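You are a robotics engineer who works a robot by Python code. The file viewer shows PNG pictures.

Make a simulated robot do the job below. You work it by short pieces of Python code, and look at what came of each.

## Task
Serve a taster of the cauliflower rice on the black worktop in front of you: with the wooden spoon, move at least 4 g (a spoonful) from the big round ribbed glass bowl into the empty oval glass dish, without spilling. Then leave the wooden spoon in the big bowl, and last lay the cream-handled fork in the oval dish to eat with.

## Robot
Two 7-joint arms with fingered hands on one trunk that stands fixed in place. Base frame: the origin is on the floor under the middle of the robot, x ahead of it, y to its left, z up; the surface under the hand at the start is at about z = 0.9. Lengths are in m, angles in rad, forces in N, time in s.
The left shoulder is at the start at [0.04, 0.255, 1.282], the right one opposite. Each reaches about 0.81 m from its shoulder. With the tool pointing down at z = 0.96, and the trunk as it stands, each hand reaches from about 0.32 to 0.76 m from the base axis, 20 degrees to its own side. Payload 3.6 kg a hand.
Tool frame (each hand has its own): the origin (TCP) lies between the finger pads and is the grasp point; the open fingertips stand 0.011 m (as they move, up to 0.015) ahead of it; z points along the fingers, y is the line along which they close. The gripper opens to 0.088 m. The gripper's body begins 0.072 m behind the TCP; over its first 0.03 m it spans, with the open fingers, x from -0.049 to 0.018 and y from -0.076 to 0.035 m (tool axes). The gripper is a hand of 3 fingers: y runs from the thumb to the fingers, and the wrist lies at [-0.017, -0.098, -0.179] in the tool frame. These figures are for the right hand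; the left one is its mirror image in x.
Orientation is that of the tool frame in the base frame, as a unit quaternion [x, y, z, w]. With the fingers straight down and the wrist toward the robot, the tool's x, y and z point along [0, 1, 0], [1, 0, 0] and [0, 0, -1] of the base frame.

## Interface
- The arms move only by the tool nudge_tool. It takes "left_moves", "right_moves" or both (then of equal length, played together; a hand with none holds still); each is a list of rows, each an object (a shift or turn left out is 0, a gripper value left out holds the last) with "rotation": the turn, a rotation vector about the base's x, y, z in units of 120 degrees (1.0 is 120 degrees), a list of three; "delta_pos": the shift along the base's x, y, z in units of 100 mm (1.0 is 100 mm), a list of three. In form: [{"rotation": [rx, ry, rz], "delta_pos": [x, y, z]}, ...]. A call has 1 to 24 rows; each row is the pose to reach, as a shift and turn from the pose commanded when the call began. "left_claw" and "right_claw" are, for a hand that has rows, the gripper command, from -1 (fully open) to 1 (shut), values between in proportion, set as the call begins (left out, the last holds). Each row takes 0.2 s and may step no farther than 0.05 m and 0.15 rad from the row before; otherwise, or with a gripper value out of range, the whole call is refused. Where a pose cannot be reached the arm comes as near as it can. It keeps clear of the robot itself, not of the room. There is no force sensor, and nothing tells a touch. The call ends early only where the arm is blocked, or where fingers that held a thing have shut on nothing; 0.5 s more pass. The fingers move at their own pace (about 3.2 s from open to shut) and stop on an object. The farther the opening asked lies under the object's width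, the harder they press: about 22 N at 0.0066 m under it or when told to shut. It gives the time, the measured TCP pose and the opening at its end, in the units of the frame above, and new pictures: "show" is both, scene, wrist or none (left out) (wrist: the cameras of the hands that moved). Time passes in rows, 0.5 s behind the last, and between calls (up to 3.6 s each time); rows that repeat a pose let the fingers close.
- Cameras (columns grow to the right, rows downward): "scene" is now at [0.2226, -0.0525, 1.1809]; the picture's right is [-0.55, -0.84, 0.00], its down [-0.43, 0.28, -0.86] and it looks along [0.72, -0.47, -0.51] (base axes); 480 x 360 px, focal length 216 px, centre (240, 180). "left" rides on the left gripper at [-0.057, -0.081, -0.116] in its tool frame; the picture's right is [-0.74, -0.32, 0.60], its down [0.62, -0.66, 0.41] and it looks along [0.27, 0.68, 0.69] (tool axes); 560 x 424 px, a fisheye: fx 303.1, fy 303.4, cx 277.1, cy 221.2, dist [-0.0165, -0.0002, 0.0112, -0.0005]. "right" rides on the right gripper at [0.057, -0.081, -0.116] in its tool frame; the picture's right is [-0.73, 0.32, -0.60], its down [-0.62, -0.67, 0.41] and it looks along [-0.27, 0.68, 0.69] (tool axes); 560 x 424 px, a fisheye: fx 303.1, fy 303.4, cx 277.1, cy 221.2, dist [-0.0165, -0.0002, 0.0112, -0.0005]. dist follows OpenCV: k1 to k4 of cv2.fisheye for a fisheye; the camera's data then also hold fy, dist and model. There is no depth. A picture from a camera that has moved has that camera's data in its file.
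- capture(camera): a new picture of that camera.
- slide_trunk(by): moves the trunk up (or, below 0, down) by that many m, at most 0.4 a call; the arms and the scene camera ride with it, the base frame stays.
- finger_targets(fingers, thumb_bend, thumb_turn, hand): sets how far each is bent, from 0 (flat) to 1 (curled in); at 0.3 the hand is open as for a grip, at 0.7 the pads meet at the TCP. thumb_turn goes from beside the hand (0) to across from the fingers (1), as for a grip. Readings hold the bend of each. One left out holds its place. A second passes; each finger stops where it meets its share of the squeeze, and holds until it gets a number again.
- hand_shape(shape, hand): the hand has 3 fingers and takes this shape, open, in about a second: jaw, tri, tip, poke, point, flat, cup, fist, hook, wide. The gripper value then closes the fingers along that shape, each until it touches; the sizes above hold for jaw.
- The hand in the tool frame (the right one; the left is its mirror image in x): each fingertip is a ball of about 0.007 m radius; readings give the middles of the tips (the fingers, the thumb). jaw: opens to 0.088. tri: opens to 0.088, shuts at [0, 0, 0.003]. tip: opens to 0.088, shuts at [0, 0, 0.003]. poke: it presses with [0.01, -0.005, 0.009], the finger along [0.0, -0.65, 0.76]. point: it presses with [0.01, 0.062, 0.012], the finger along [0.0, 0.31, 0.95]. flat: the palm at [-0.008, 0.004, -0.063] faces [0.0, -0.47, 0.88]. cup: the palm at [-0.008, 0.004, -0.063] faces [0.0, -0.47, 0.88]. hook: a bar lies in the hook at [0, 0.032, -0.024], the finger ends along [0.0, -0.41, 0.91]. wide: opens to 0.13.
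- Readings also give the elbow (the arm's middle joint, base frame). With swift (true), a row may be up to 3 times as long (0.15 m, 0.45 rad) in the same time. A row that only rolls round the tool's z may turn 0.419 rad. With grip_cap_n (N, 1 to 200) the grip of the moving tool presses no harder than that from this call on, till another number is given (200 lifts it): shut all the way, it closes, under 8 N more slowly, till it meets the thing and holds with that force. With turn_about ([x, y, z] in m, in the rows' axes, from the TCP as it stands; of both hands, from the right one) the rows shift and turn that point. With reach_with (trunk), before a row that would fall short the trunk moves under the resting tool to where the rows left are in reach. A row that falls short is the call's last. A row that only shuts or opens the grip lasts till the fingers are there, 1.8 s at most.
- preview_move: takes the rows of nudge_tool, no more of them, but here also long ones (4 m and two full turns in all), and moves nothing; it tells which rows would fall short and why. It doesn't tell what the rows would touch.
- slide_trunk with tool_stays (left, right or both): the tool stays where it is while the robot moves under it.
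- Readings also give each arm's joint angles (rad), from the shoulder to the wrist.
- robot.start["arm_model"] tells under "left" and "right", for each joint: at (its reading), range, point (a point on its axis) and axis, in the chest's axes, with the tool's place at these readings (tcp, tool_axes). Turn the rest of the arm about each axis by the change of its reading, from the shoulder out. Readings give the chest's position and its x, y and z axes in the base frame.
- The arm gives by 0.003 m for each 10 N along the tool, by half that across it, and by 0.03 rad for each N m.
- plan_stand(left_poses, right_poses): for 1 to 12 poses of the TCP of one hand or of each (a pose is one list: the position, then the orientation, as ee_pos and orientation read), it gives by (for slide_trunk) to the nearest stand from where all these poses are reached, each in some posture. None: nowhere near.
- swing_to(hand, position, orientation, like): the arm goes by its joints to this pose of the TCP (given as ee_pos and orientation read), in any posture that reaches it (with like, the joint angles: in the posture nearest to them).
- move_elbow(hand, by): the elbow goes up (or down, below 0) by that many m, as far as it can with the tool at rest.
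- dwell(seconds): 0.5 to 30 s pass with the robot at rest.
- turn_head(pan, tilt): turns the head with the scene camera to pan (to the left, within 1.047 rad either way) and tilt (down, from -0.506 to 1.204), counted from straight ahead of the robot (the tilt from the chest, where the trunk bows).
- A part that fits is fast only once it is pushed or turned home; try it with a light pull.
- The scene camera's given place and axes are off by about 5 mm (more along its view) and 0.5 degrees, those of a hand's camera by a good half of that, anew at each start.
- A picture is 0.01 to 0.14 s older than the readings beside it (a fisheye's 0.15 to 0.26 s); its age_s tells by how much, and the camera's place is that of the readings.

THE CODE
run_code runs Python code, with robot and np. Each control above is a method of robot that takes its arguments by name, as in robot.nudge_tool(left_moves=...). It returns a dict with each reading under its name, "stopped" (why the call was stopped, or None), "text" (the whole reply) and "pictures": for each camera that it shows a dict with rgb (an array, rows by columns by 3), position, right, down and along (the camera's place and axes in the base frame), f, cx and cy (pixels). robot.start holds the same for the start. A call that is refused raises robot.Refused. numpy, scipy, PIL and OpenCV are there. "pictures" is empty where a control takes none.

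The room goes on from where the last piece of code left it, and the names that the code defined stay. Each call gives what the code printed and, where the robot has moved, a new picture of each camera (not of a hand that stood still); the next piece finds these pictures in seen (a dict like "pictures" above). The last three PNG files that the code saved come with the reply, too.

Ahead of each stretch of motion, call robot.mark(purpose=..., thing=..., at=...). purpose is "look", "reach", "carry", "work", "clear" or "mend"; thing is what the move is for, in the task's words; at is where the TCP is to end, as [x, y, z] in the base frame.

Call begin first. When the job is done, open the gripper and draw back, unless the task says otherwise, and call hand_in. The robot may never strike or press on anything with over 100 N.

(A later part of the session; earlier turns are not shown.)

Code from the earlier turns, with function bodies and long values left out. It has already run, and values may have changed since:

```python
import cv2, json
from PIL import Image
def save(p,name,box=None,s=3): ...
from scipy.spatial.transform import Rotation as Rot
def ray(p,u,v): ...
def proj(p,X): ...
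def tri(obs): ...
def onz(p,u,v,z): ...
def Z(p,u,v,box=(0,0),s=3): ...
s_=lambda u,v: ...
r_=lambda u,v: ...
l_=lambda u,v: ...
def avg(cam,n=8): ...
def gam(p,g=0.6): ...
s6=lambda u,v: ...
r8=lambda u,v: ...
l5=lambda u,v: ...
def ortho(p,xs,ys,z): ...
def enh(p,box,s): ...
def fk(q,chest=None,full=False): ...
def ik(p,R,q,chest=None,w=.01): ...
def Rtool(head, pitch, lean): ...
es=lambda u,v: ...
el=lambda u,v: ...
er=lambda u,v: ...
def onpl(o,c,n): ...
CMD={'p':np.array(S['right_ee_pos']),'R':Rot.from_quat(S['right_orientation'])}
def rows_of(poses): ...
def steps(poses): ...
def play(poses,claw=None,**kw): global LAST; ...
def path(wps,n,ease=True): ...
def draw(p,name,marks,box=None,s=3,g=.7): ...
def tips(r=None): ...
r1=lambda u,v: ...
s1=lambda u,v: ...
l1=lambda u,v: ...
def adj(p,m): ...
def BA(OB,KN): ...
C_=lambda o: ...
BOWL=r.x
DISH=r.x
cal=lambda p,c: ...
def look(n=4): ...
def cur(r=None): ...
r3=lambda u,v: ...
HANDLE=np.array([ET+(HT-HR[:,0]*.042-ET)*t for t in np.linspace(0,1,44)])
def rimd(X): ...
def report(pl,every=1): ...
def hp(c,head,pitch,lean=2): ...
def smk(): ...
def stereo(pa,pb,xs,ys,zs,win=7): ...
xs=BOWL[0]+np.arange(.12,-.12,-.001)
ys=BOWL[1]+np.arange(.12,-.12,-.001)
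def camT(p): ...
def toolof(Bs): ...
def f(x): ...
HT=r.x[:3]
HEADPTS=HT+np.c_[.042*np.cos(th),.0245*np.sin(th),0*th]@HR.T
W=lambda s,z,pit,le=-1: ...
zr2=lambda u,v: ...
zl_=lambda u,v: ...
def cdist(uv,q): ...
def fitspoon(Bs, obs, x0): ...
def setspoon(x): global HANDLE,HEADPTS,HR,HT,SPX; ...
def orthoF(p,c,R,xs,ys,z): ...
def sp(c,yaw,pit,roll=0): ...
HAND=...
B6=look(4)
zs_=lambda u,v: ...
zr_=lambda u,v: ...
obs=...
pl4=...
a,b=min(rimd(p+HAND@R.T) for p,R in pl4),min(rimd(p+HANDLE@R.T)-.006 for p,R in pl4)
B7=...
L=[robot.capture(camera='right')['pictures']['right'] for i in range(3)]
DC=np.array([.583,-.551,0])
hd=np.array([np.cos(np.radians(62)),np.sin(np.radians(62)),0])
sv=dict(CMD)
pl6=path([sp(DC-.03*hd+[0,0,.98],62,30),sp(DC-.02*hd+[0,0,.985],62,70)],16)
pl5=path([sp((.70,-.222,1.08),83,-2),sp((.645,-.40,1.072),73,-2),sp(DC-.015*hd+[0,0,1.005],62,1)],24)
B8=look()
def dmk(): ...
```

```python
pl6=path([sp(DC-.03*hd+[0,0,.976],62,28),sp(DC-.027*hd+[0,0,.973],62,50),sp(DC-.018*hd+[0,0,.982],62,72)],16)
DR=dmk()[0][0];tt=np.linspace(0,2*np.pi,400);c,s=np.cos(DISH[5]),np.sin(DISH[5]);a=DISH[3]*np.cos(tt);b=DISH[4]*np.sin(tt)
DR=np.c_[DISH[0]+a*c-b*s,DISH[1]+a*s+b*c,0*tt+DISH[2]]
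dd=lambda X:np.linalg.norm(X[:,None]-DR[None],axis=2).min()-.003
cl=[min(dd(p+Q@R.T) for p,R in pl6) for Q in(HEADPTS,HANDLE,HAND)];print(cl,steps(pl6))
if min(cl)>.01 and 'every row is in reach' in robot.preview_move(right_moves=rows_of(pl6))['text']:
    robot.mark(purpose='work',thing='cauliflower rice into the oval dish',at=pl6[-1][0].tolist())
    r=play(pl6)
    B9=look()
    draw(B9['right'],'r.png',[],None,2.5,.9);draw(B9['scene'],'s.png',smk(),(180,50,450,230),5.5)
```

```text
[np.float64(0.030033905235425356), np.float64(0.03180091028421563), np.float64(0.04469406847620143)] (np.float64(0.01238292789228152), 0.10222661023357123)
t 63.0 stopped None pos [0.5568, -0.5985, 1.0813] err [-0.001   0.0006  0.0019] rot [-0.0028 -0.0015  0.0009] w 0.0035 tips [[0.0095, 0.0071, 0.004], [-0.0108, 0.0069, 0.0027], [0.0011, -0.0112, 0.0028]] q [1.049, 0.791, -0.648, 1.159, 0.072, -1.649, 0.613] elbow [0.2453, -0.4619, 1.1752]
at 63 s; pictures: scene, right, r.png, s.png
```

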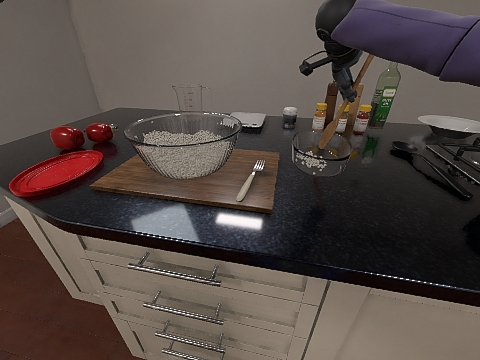

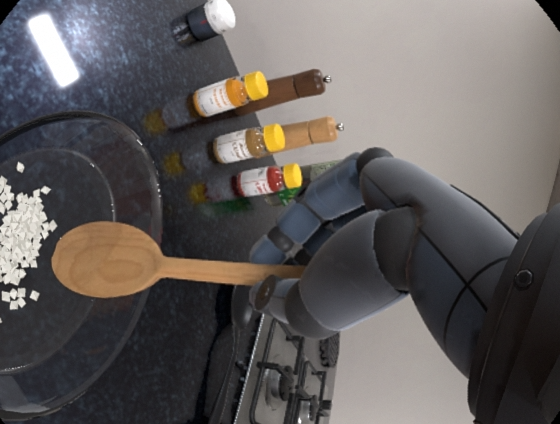

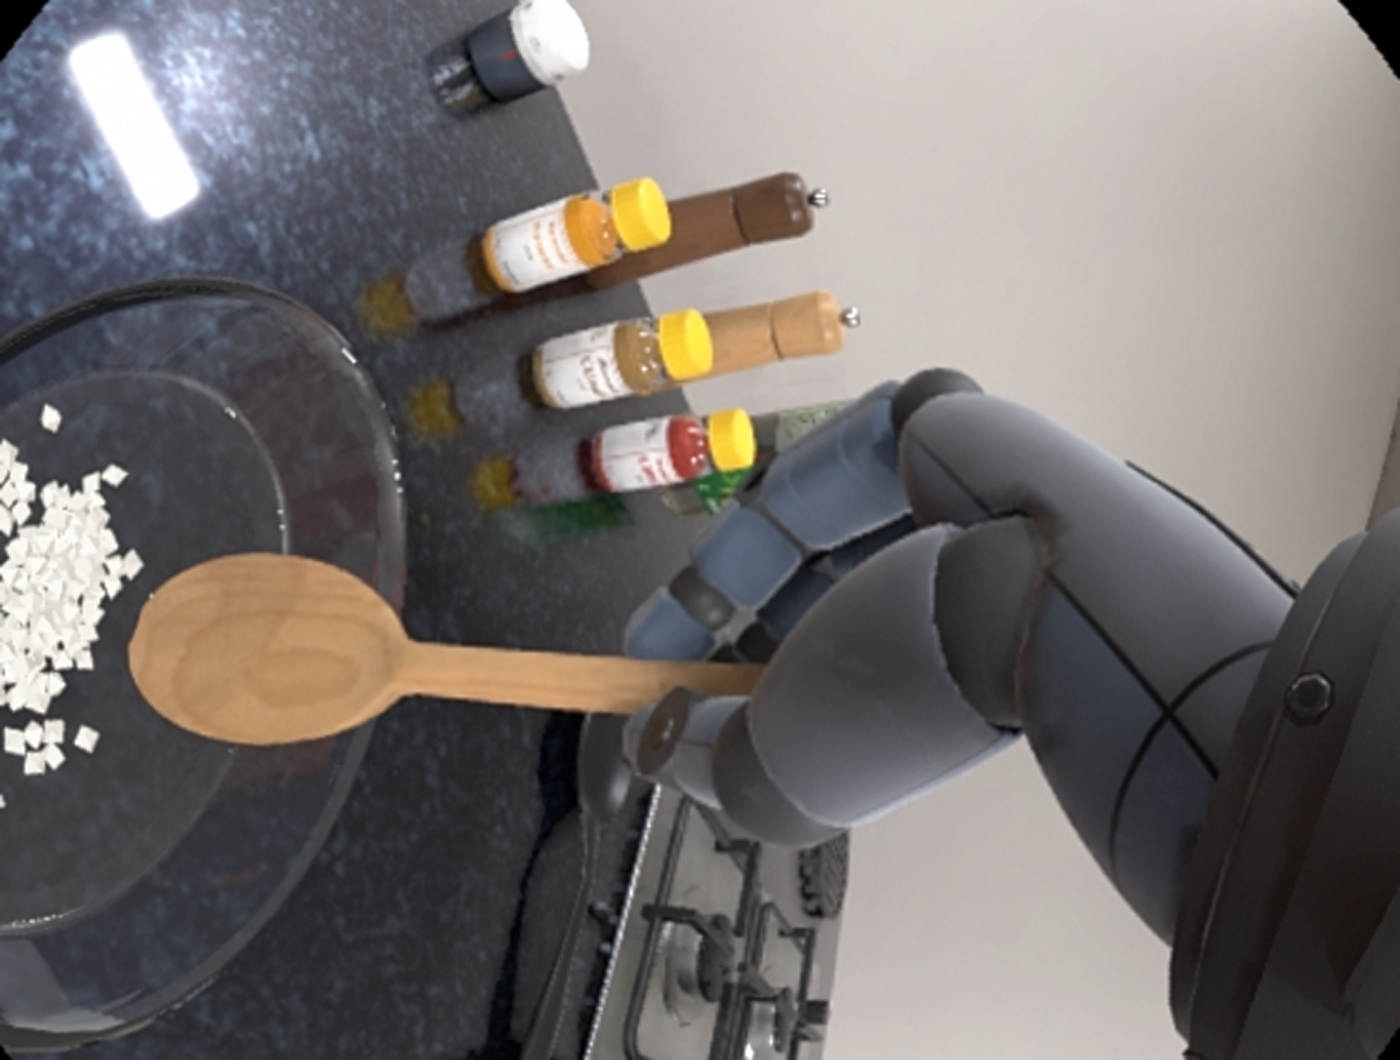

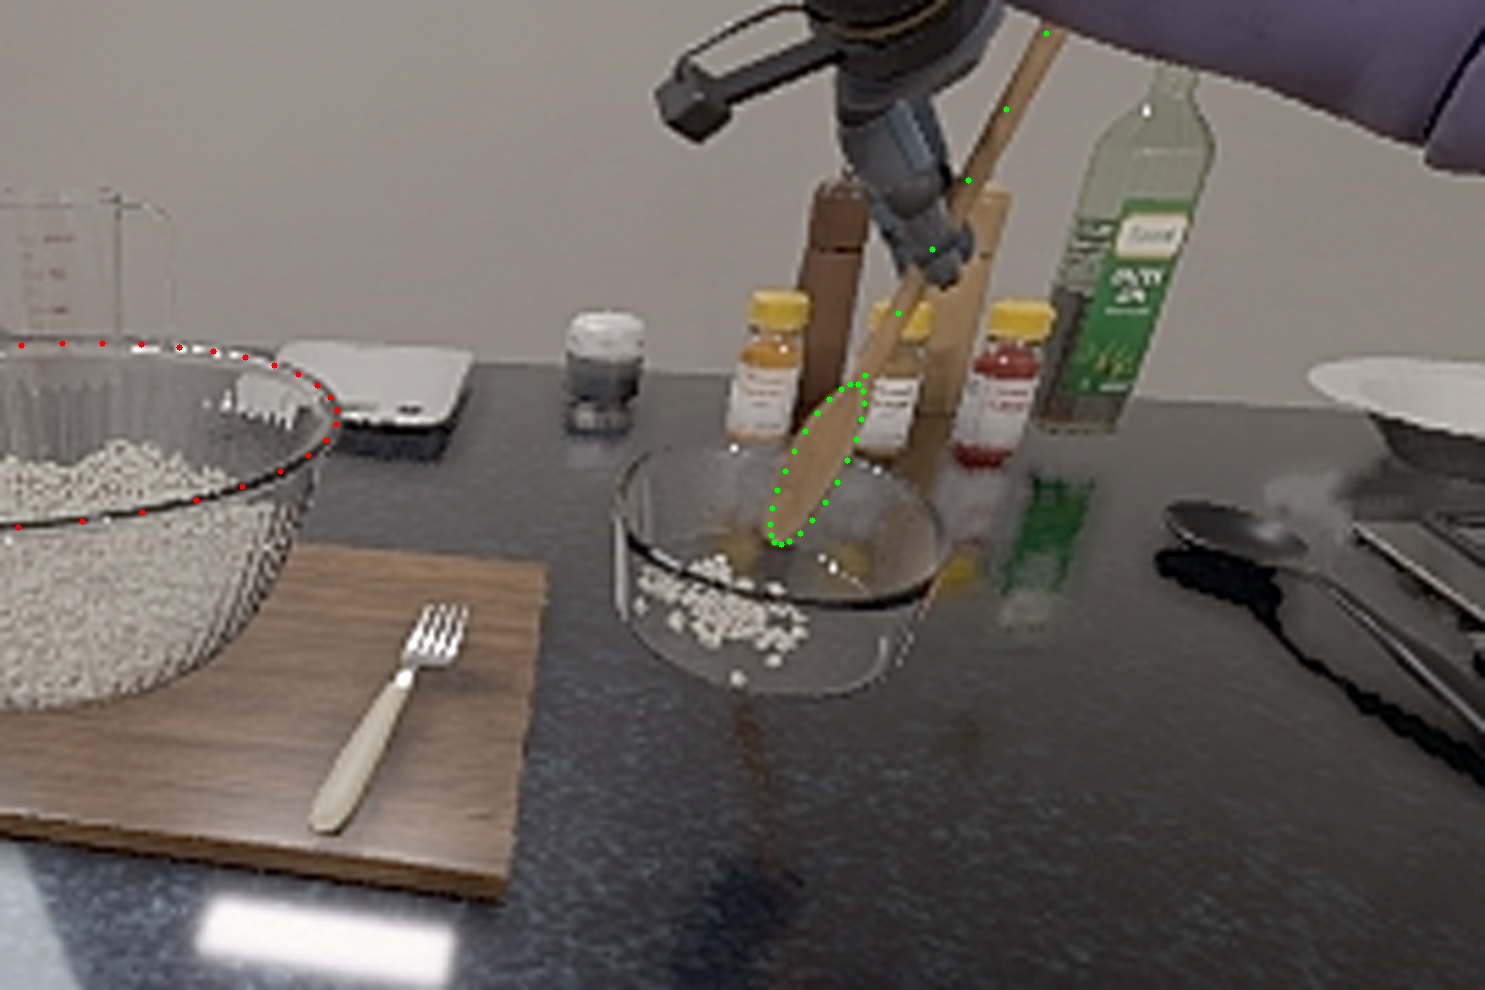

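```python
hb=np.array([np.cos(np.radians(68)),np.sin(np.radians(68)),0]);B0=np.array([BOWL[0],BOWL[1],0])
pl7=path([sp(DC+[.003,.008,1.035],63,58),sp((.635,-.41,1.085),66,35,-5),sp((.70,-.29,1.075),68,24,-8),sp(B0+.035*hb+[0,0,1.03],68,17,-8)],19)
report(pl7,3)
cl=[min(rimd(p+Q@R.T) for p,R in pl7) for Q in(HEADPTS,HANDLE,HAND)];print(cl)
if min(cl)>.015 and 'every row is in reach' in robot.preview_move(right_moves=rows_of(pl7))['text']:
    robot.mark(purpose='carry',thing='wooden spoon',at=pl7[-1][0].tolist())
    r=play(pl7[:6]);C0=look()
    r=play(pl7[6:]);C1=look()
    draw(C0['right'],'r0.png',[],None,3,1.3);draw(C1['right'],'r.png',smk(),None,2.5,1.3);draw(C1['scene'],'s.png',smk(),(110,60,370,210),6)
```

```text
0 [ 0.5578 -0.5989  1.0878] head [ 0.5763 -0.5633  0.992 ] low 0.953 rim: head 0.231 handle 0.243 hand 0.170 q4 1.13 q6 -1.63 e 0.000
3 [ 0.5597 -0.5953  1.1211] head [ 0.5862 -0.5425  1.0357] low 1.000 rim: head 0.190 handle 0.231 hand 0.216 q4 1.16 q6 -1.65 e 0.000
6 [ 0.5836 -0.53    1.1384] head [ 0.6169 -0.4577  1.0717] low 1.043 rim: head 0.091 handle 0.161 hand 0.201 q4 1.27 q6 -1.67 e 0.000
9 [ 0.6243 -0.4468  1.1354] head [ 0.6598 -0.3625  1.086 ] low 1.065 rim: head 0.035 handle 0.087 hand 0.130 q4 1.29 q6 -1.61 e 0.000
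12 [ 0.6665 -0.3762  1.1119] head [ 0.7019 -0.2861  1.0741] low 1.057 rim: head 0.063 handle 0.058 hand 0.076 q4 1.20 q6 -1.48 e 0.000
15 [ 0.6923 -0.3199  1.0808] head [ 0.7287 -0.2275  1.0502] low 1.036 rim: head 0.091 handle 0.054 hand 0.035 q4 1.10 q6 -1.37 e 0.000
18 [ 0.7051 -0.2871  1.0562] head [ 0.7419 -0.1936  1.03  ] low 1.017 rim: head 0.055 handle 0.040 hand 0.037 q4 1.03 q6 -1.28 e 0.000
(np.float64(0.03450970814825418), 0.10501000345146692)
every row is in reach
right fingertips at the last pose, as now bent (base frame): [[0.717, -0.283, 1.058], [0.705, -0.298, 1.05], [0.696, -0.28, 1.057]]
[np.float64(0.03521618499424364), np.float64(0.04604176608866495), np.float64(0.03371973525964328)]
t 64.8 stopped None pos [0.5714, -0.5619, 1.1346] err [-0.0005 -0.0003  0.0009] rot [ 0.0034  0.0001 -0.0007] w 0.0035 tips [[0.0095, 0.0071, 0.004], [-0.0108, 0.0069, 0.0027], [0.0011, -0.0112, 0.0028]] q [1.079, 0.808, -0.401, 1.258, 0.353, -1.682, 0.595] elbow [0.2429, -0.471, 1.1888]
t 67.7 stopped None pos [0.7052, -0.2855, 1.0588] err [0.0001 0.0016 0.0026] rot [-0.0011 -0.0067 -0.0008] w 0.0035 tips [[0.0095, 0.0071, 0.004], [-0.0108, 0.0069, 0.0027], [0.0011, -0.0112, 0.0028]] q [1.045, 0.307, -0.393, 1.072, 0.33, -1.302, 0.962] elbow [0.3054, -0.3372, 1.1415]
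at 68 s; pictures: scene, right, r0.png, r.png, s.png
```

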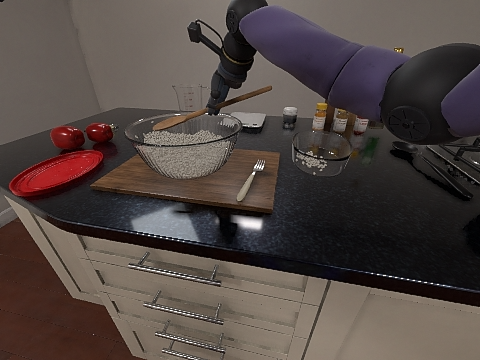

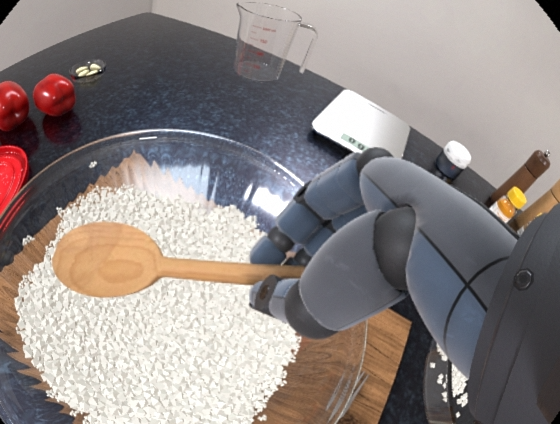

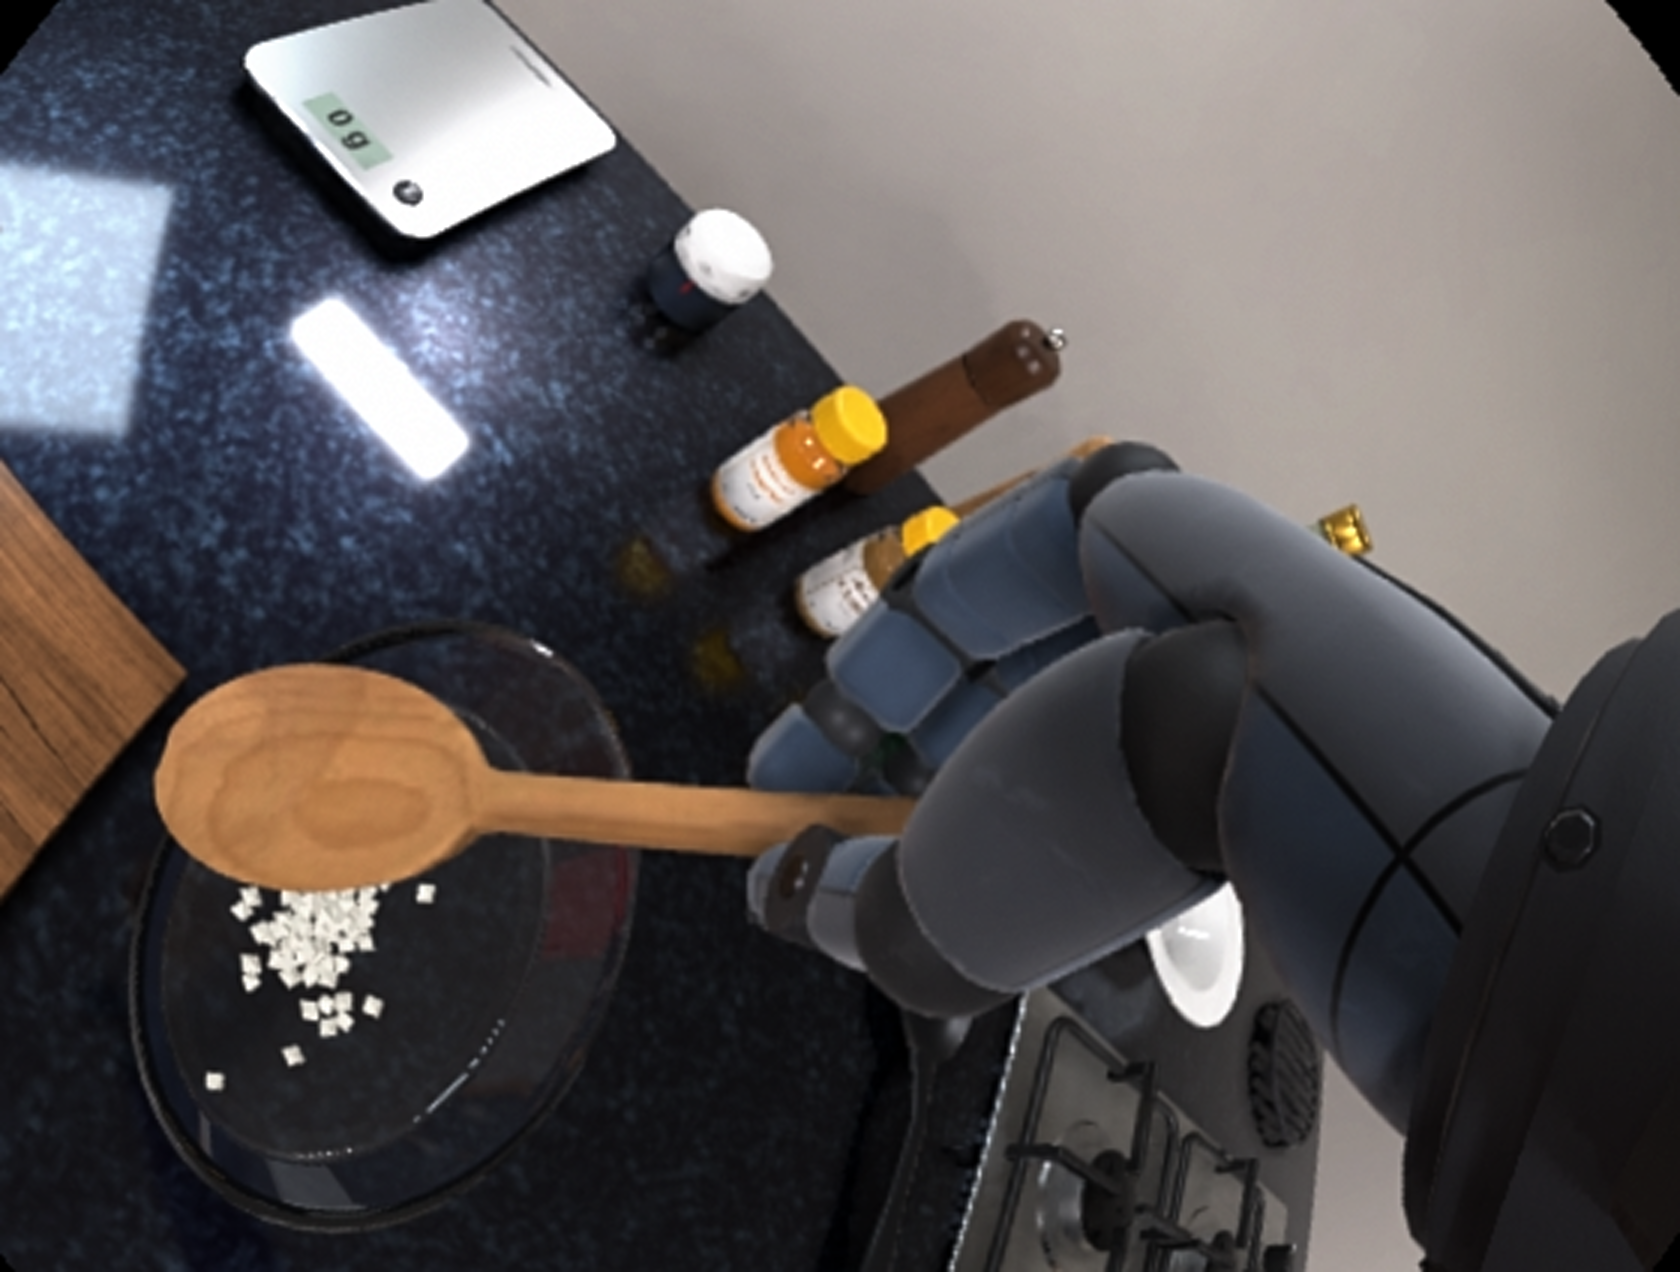

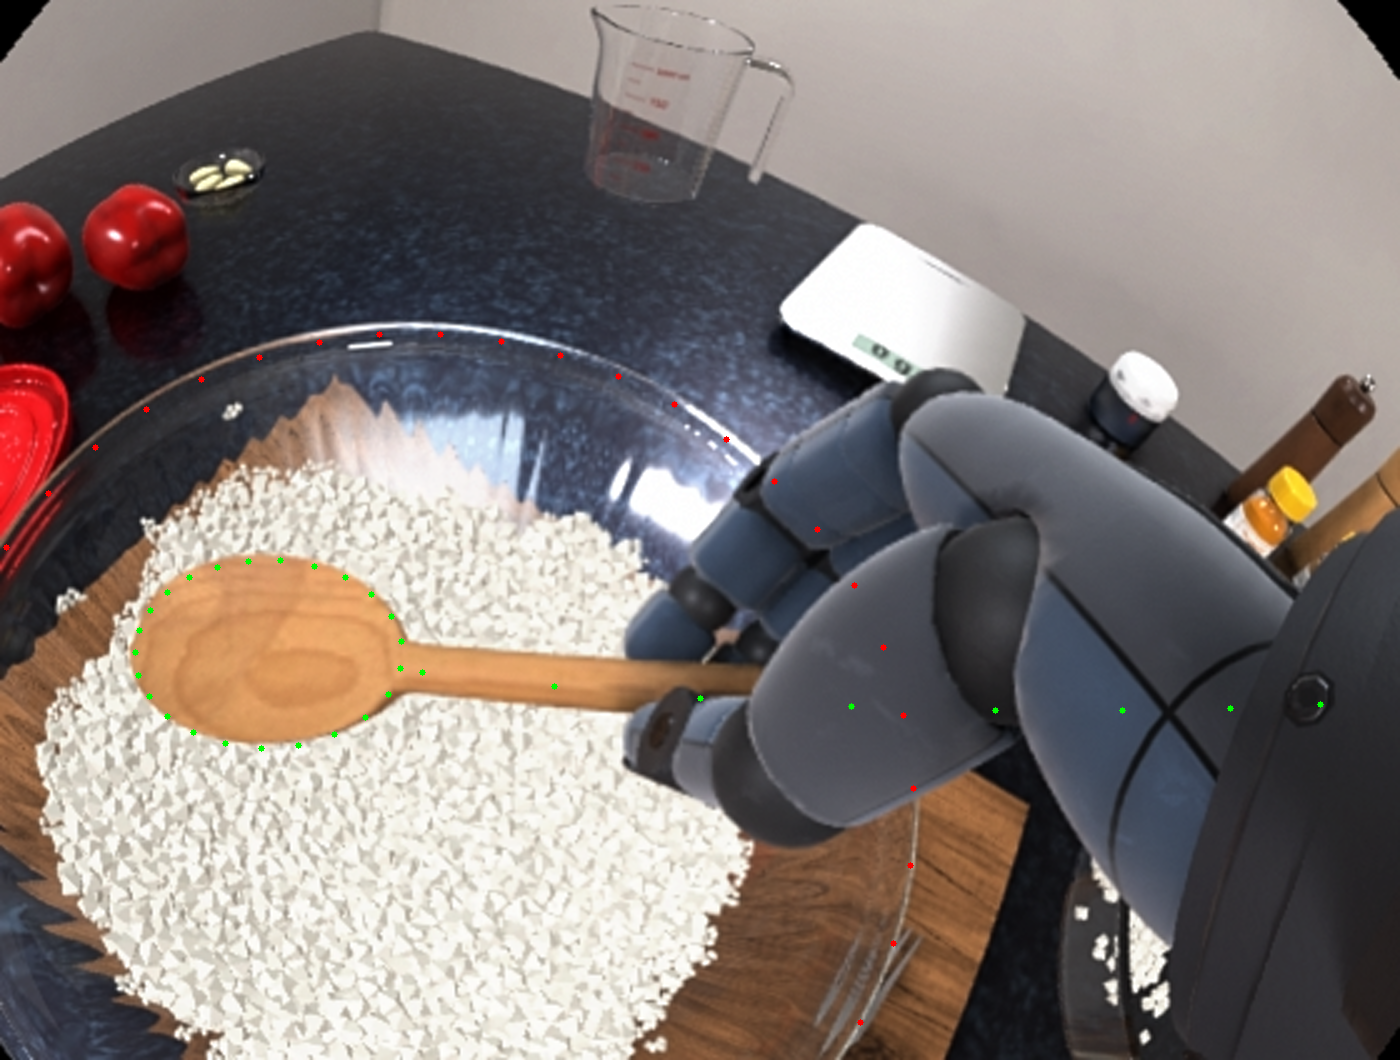

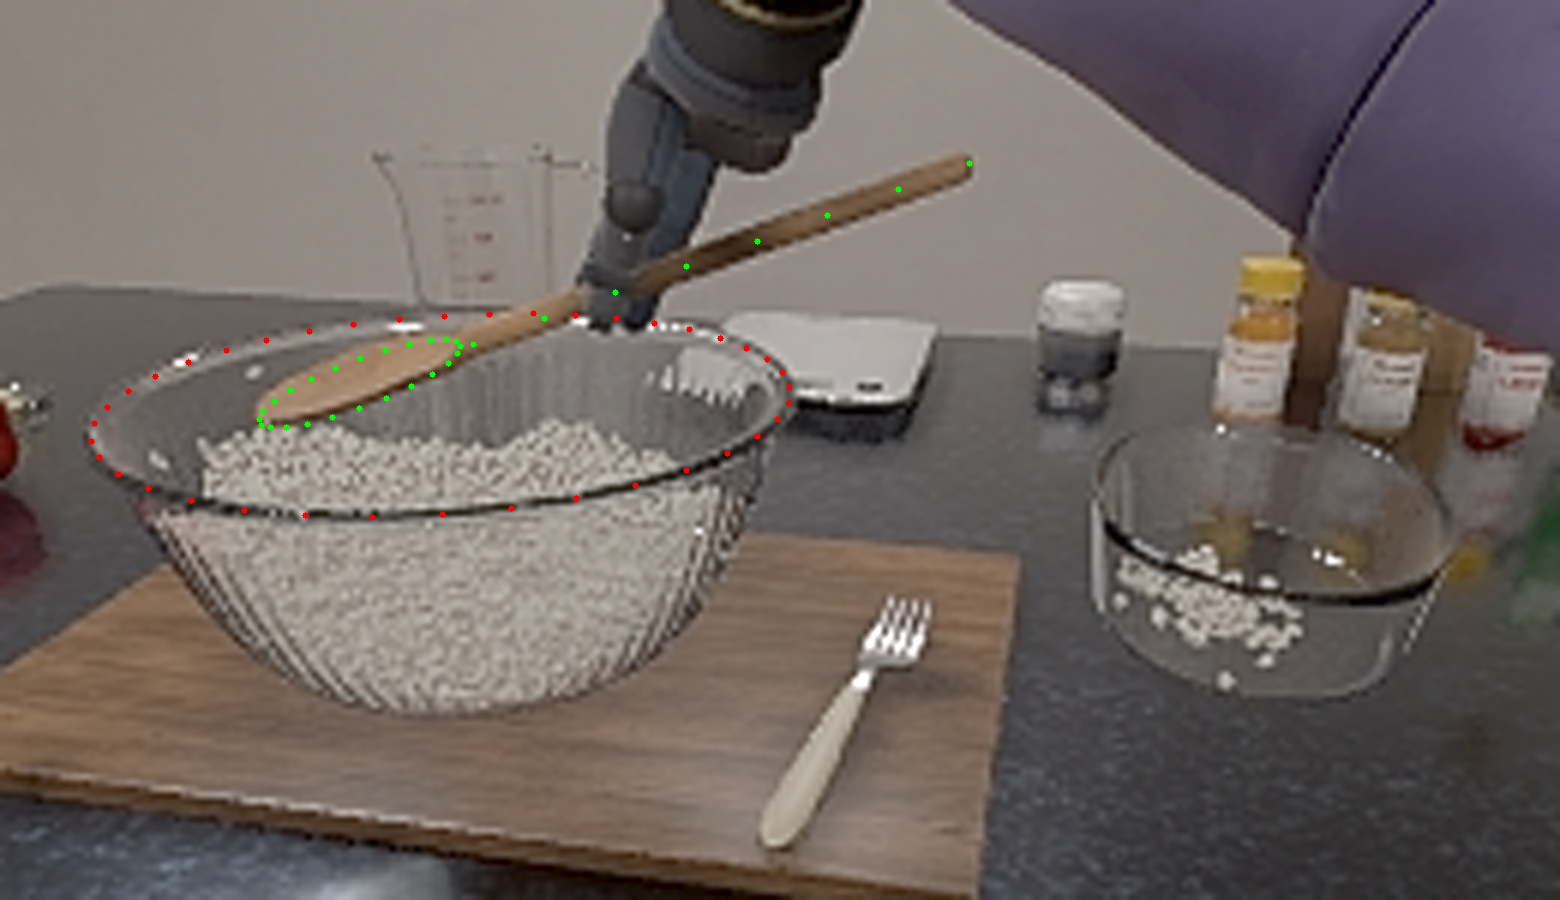

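```python
xs_=np.arange(.68,.49,-.0003);ys_=np.arange(-.45,-.62,-.0003)
T=[];Ms=[]
for P in(B9['right'],C0['right'],C1['scene']):
    im=ortho(P,xs_,ys_,.912);m=im.min(2)>150;Ms.append(m);print('white cm2',m.sum()*.03**2);im=im.copy();im[::33,::3]=(0,255,0);im[::3,::33]=(0,255,0);T.append(im)
print('union',(Ms[0]|Ms[1]).sum()*.03**2)
Image.fromarray(np.hstack(T)).save('e.png')
# heap on the spoon: stereo right/left while level over the bowl
p,R=toolof(B7);c=p+R@HT;print('head',c)
xh=c[0]+np.arange(.04,-.04,-.001);yh=c[1]+np.arange(.06,-.05,-.001)
H,Cc=stereo(B7['right'],B7['left'],xh,yh,np.arange(1.045,1.09,.001),5)
for i in range(16,70,8): print(round(xh[i],3),' '.join('%5.0f'%(1000*(a-c[2])) if k>.4 else '    -' for a,k in zip(H[i,16:100:8],Cc[i,16:100:8])))
for a,b in[(C1['right'],B7['right']),(C1['right'],B8['left'])]:
    H,Cc=stereo(a,b,xs,ys,np.arange(.95,1.01,.001),7)
    print('     ',np.round(ys[20:-10:15],3))
    for i in range(35,200,15): print(round(xs[i],3),' '.join('%6.3f'%a if c>.35 else '   -  ' for a,c in zip(H[i,20:-10:15],Cc[i,20:-10:15])))
# the speck on the worktop: there at the start?
print(onz(*Z(B8['right'],88,395,(0,0),2.5),.904),onz(*C_(r_(968,541)),.904))
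```

```text
white cm2 24.1146
white cm2 15.651
white cm2 3.5154
union 31.887
head [ 0.7052 -0.196   1.0546]
0.729   -10    21     -     -     -    14     -     -    29     -     -
0.721    20     3     -     -     -    16     -     -    30     -     -
0.713     7     -     -     -    29    -6    16     -     2     -    -2
0.705     -     -     -     -    30     -     -     1     2     -     -
0.697     -     6     -     -     -     -   -10     2     3    17    -7
0.689     -     5     6     -     -     -     4     5     3    -2    -4
0.681     -     -     6     7    -2     2     5    -4    -3    -1     4
      [-0.126 -0.141 -0.156 -0.171 -0.186 -0.201 -0.216 -0.231 -0.246 -0.261 -0.276 -0.291 -0.306 -0.321]
0.814    -    0.983  0.982    -      -      -      -    0.968    -    0.961    -      -      -      -  
0.799    -    0.980    -      -      -      -      -      -      -      -      -      -      -      -  
0.784    -      -      -      -      -      -      -      -      -      -      -      -      -      -  
0.769    -      -      -      -      -      -      -      -      -      -      -      -      -      -  
0.754    -      -      -      -      -      -      -      -      -      -      -    0.996    -      -  
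0.739    -      -      -      -      -      -      -      -      -      -      -      -      -    0.955
0.724    -      -      -      -      -      -      -      -      -      -      -      -      -      -  
0.709    -      -      -    0.955  0.955    -      -    0.956    -      -      -      -      -      -  
0.694  0.984    -    0.960  0.958  0.956  0.962  0.965    -    0.967  0.965    -      -      -      -  
0.679  0.979  0.981  0.982    -      -      -    0.969  0.971  0.968  0.960    -    0.962    -      -  
0.664  0.973  0.978  0.981    -      -      -      -    0.969  0.969    -      -    0.960  0.962    -  
      [-0.126 -0.141 -0.156 -0.171 -0.186 -0.201 -0.216 -0.231 -0.246 -0.261 -0.276 -0.291 -0.306 -0.321]
0.814    -      -      -      -      -      -      -      -      -      -      -      -      -      -  
0.799    -    0.991    -      -      -      -      -      -      -      -      -      -    0.981    -  
0.784  0.982    -      -      -      -      -      -      -      -      -      -      -      -      -  
0.769    -      -      -      -      -      -      -      -      -      -      -      -    0.955    -  
0.754    -      -      -      -      -      -      -    0.963  0.961    -      -      -      -      -  
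0.739    -      -      -      -      -      -      -      -      -      -      -      -      -      -  
0.724    -      -      -      -      -      -      -      -      -      -      -      -      -      -  
0.709    -      -      -      -      -      -      -      -      -      -      -      -      -      -  
0.694    -      -      -      -      -      -      -      -      -      -      -      -      -      -  
0.679    -      -      -      -      -      -      -      -      -      -      -      -      -      -  
0.664    -    0.996    -      -      -      -      -      -      -      -      -      -      -      -  
[ 0.8714 -0.3857  0.904 ] [ 0.8733 -0.3787  0.904 ]
at 68 s; pictures: e.png
```

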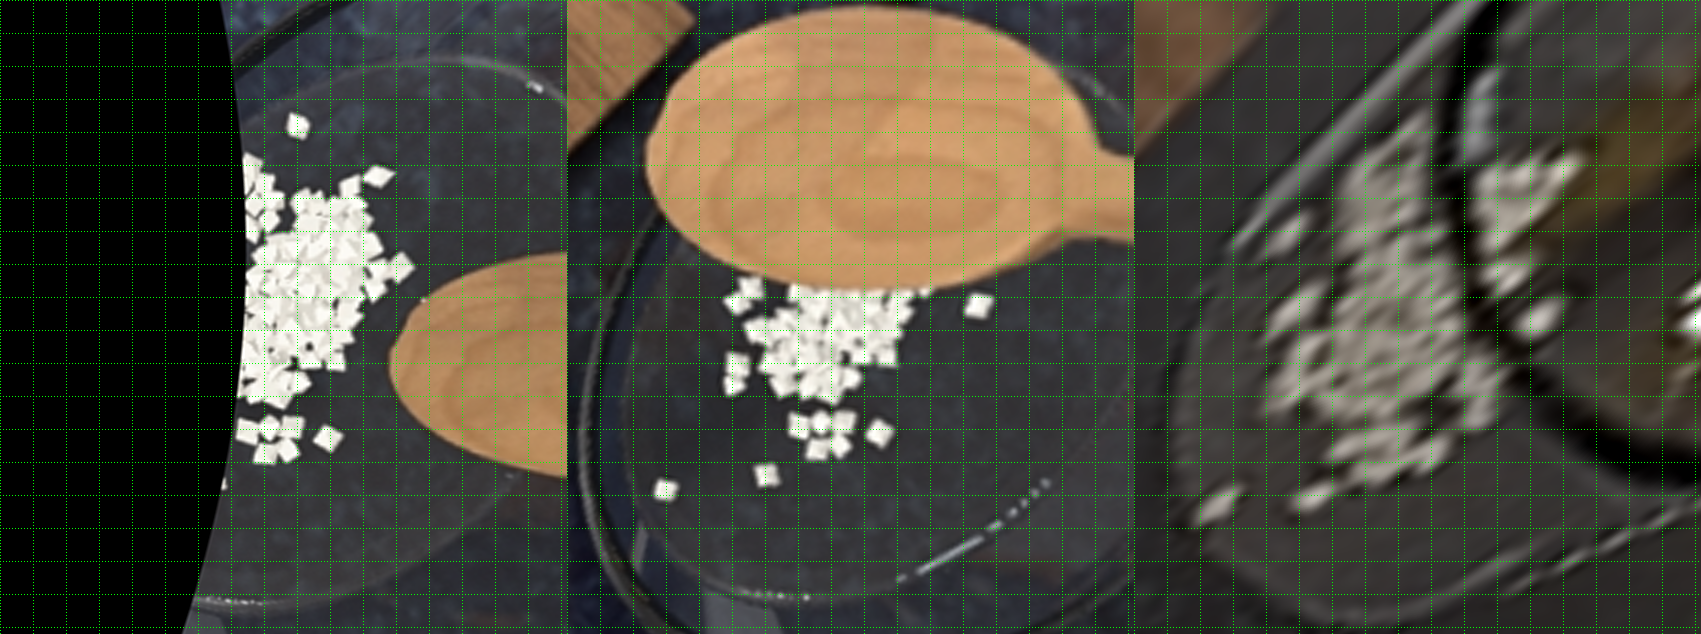

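```python
pl8=path([sp(B0+.042*hb+[0,0,.981],68,17.8,-8)],7)
report(pl8,2)
p,R=pl8[-1];X=p+HAND@R.T;d=np.hypot(np.linalg.norm(X[:,:2]-BOWL[:2],axis=1)-BOWL[3],X[:,2]-1.028)-.004
for i in np.argsort(d)[:5]:print(HAND[i],round(d[i],4),X[i,2])
if d.min()>.002 and rimd(p+HANDLE@R.T)-.006>-.001:
    robot.mark(purpose='carry',thing='wooden spoon',at=pl8[-1][0].tolist())
    r=play(pl8);C2=look()
    draw(C2['right'],'r.png',smk(),None,2.5,1.3);draw(C2['scene'],'s.png',smk(),(120,70,300,190),8);draw(C2['left'],'l.png',smk(),(320,0,560,240),5)
```

```text
0 [ 0.7053 -0.2865  1.0521] head [ 0.7422 -0.193   1.0258] low 1.013 rim: head 0.055 handle 0.036 hand 0.034 q4 1.03 q6 -1.27 e 0.000
2 [ 0.7062 -0.2843  1.0369] head [ 0.743  -0.1909  1.0101] low 0.997 rim: head 0.059 handle 0.023 hand 0.025 q4 1.01 q6 -1.24 e 0.000
4 [ 0.7072 -0.2818  1.0195] head [ 0.744  -0.1886  0.9922] low 0.979 rim: head 0.067 handle 0.007 hand 0.009 q4 0.98 q6 -1.20 e 0.000
6 [ 0.7079 -0.2803  1.0086] head [ 0.7446 -0.1871  0.981 ] low 0.968 rim: head 0.074 handle -0.002 hand 0.000 q4 0.95 q6 -1.17 e 0.000
(np.float64(0.009071656178466682), 0.002629697251984461)
every row is in reach
right fingertips at the last pose, as now bent (base frame): [[0.72, -0.276, 1.011], [0.708, -0.291, 1.003], [0.699, -0.273, 1.009]]
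[-0.049  0.035 -0.045] 0.0001 1.0296696740329523
[-0.049  0.02  -0.05 ] 0.0062 1.035330333748109
[-0.022  0.058 -0.04 ] 0.0115 1.0334932660122735
[-0.049  0.    -0.06 ] 0.0156 1.0459639618405951
[-0.049  0.04  -0.07 ] 0.0216 1.0524714419061165
at 68 s; pictures: scene
```

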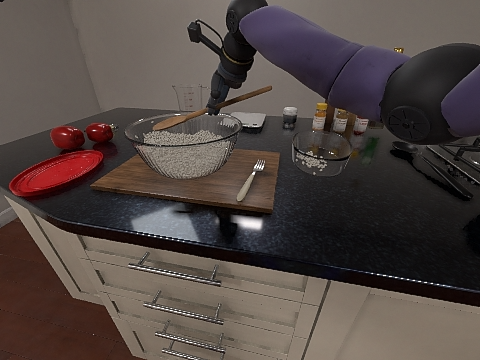

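```python
pl8=path([sp(B0+.042*hb+[0,0,.981],68,18.4,-8)],7)
p,R=pl8[-1];print(rimd(p+HANDLE@R.T)-.006,rimd(p+HAND@R.T))
robot.mark(purpose='carry',thing='wooden spoon',at=pl8[-1][0].tolist())
r=play(pl8);C2=look()
draw(C2['right'],'r.png',smk(),None,2.5,1.3);draw(C2['scene'],'s.png',smk(),(120,70,300,190),8);draw(C2['left'],'l.png',smk(),(320,0,560,240),5)
```

```text
-0.0003536713386071144 0.0014691753171448144
t 69.5 stopped None pos [0.7078, -0.2793, 1.0109] err [-0.0002  0.0007  0.0012] rot [-0.0019  0.0001 -0.0028] w 0.0035 tips [[0.0095, 0.0071, 0.004], [-0.0108, 0.0069, 0.0027], [0.0011, -0.0112, 0.0028]] q [1.007, 0.274, -0.414, 0.984, 0.286, -1.199, 0.969] elbow [0.3039, -0.3278, 1.1297]
at 70 s; pictures: scene, right, r.png, s.png, l.png
```

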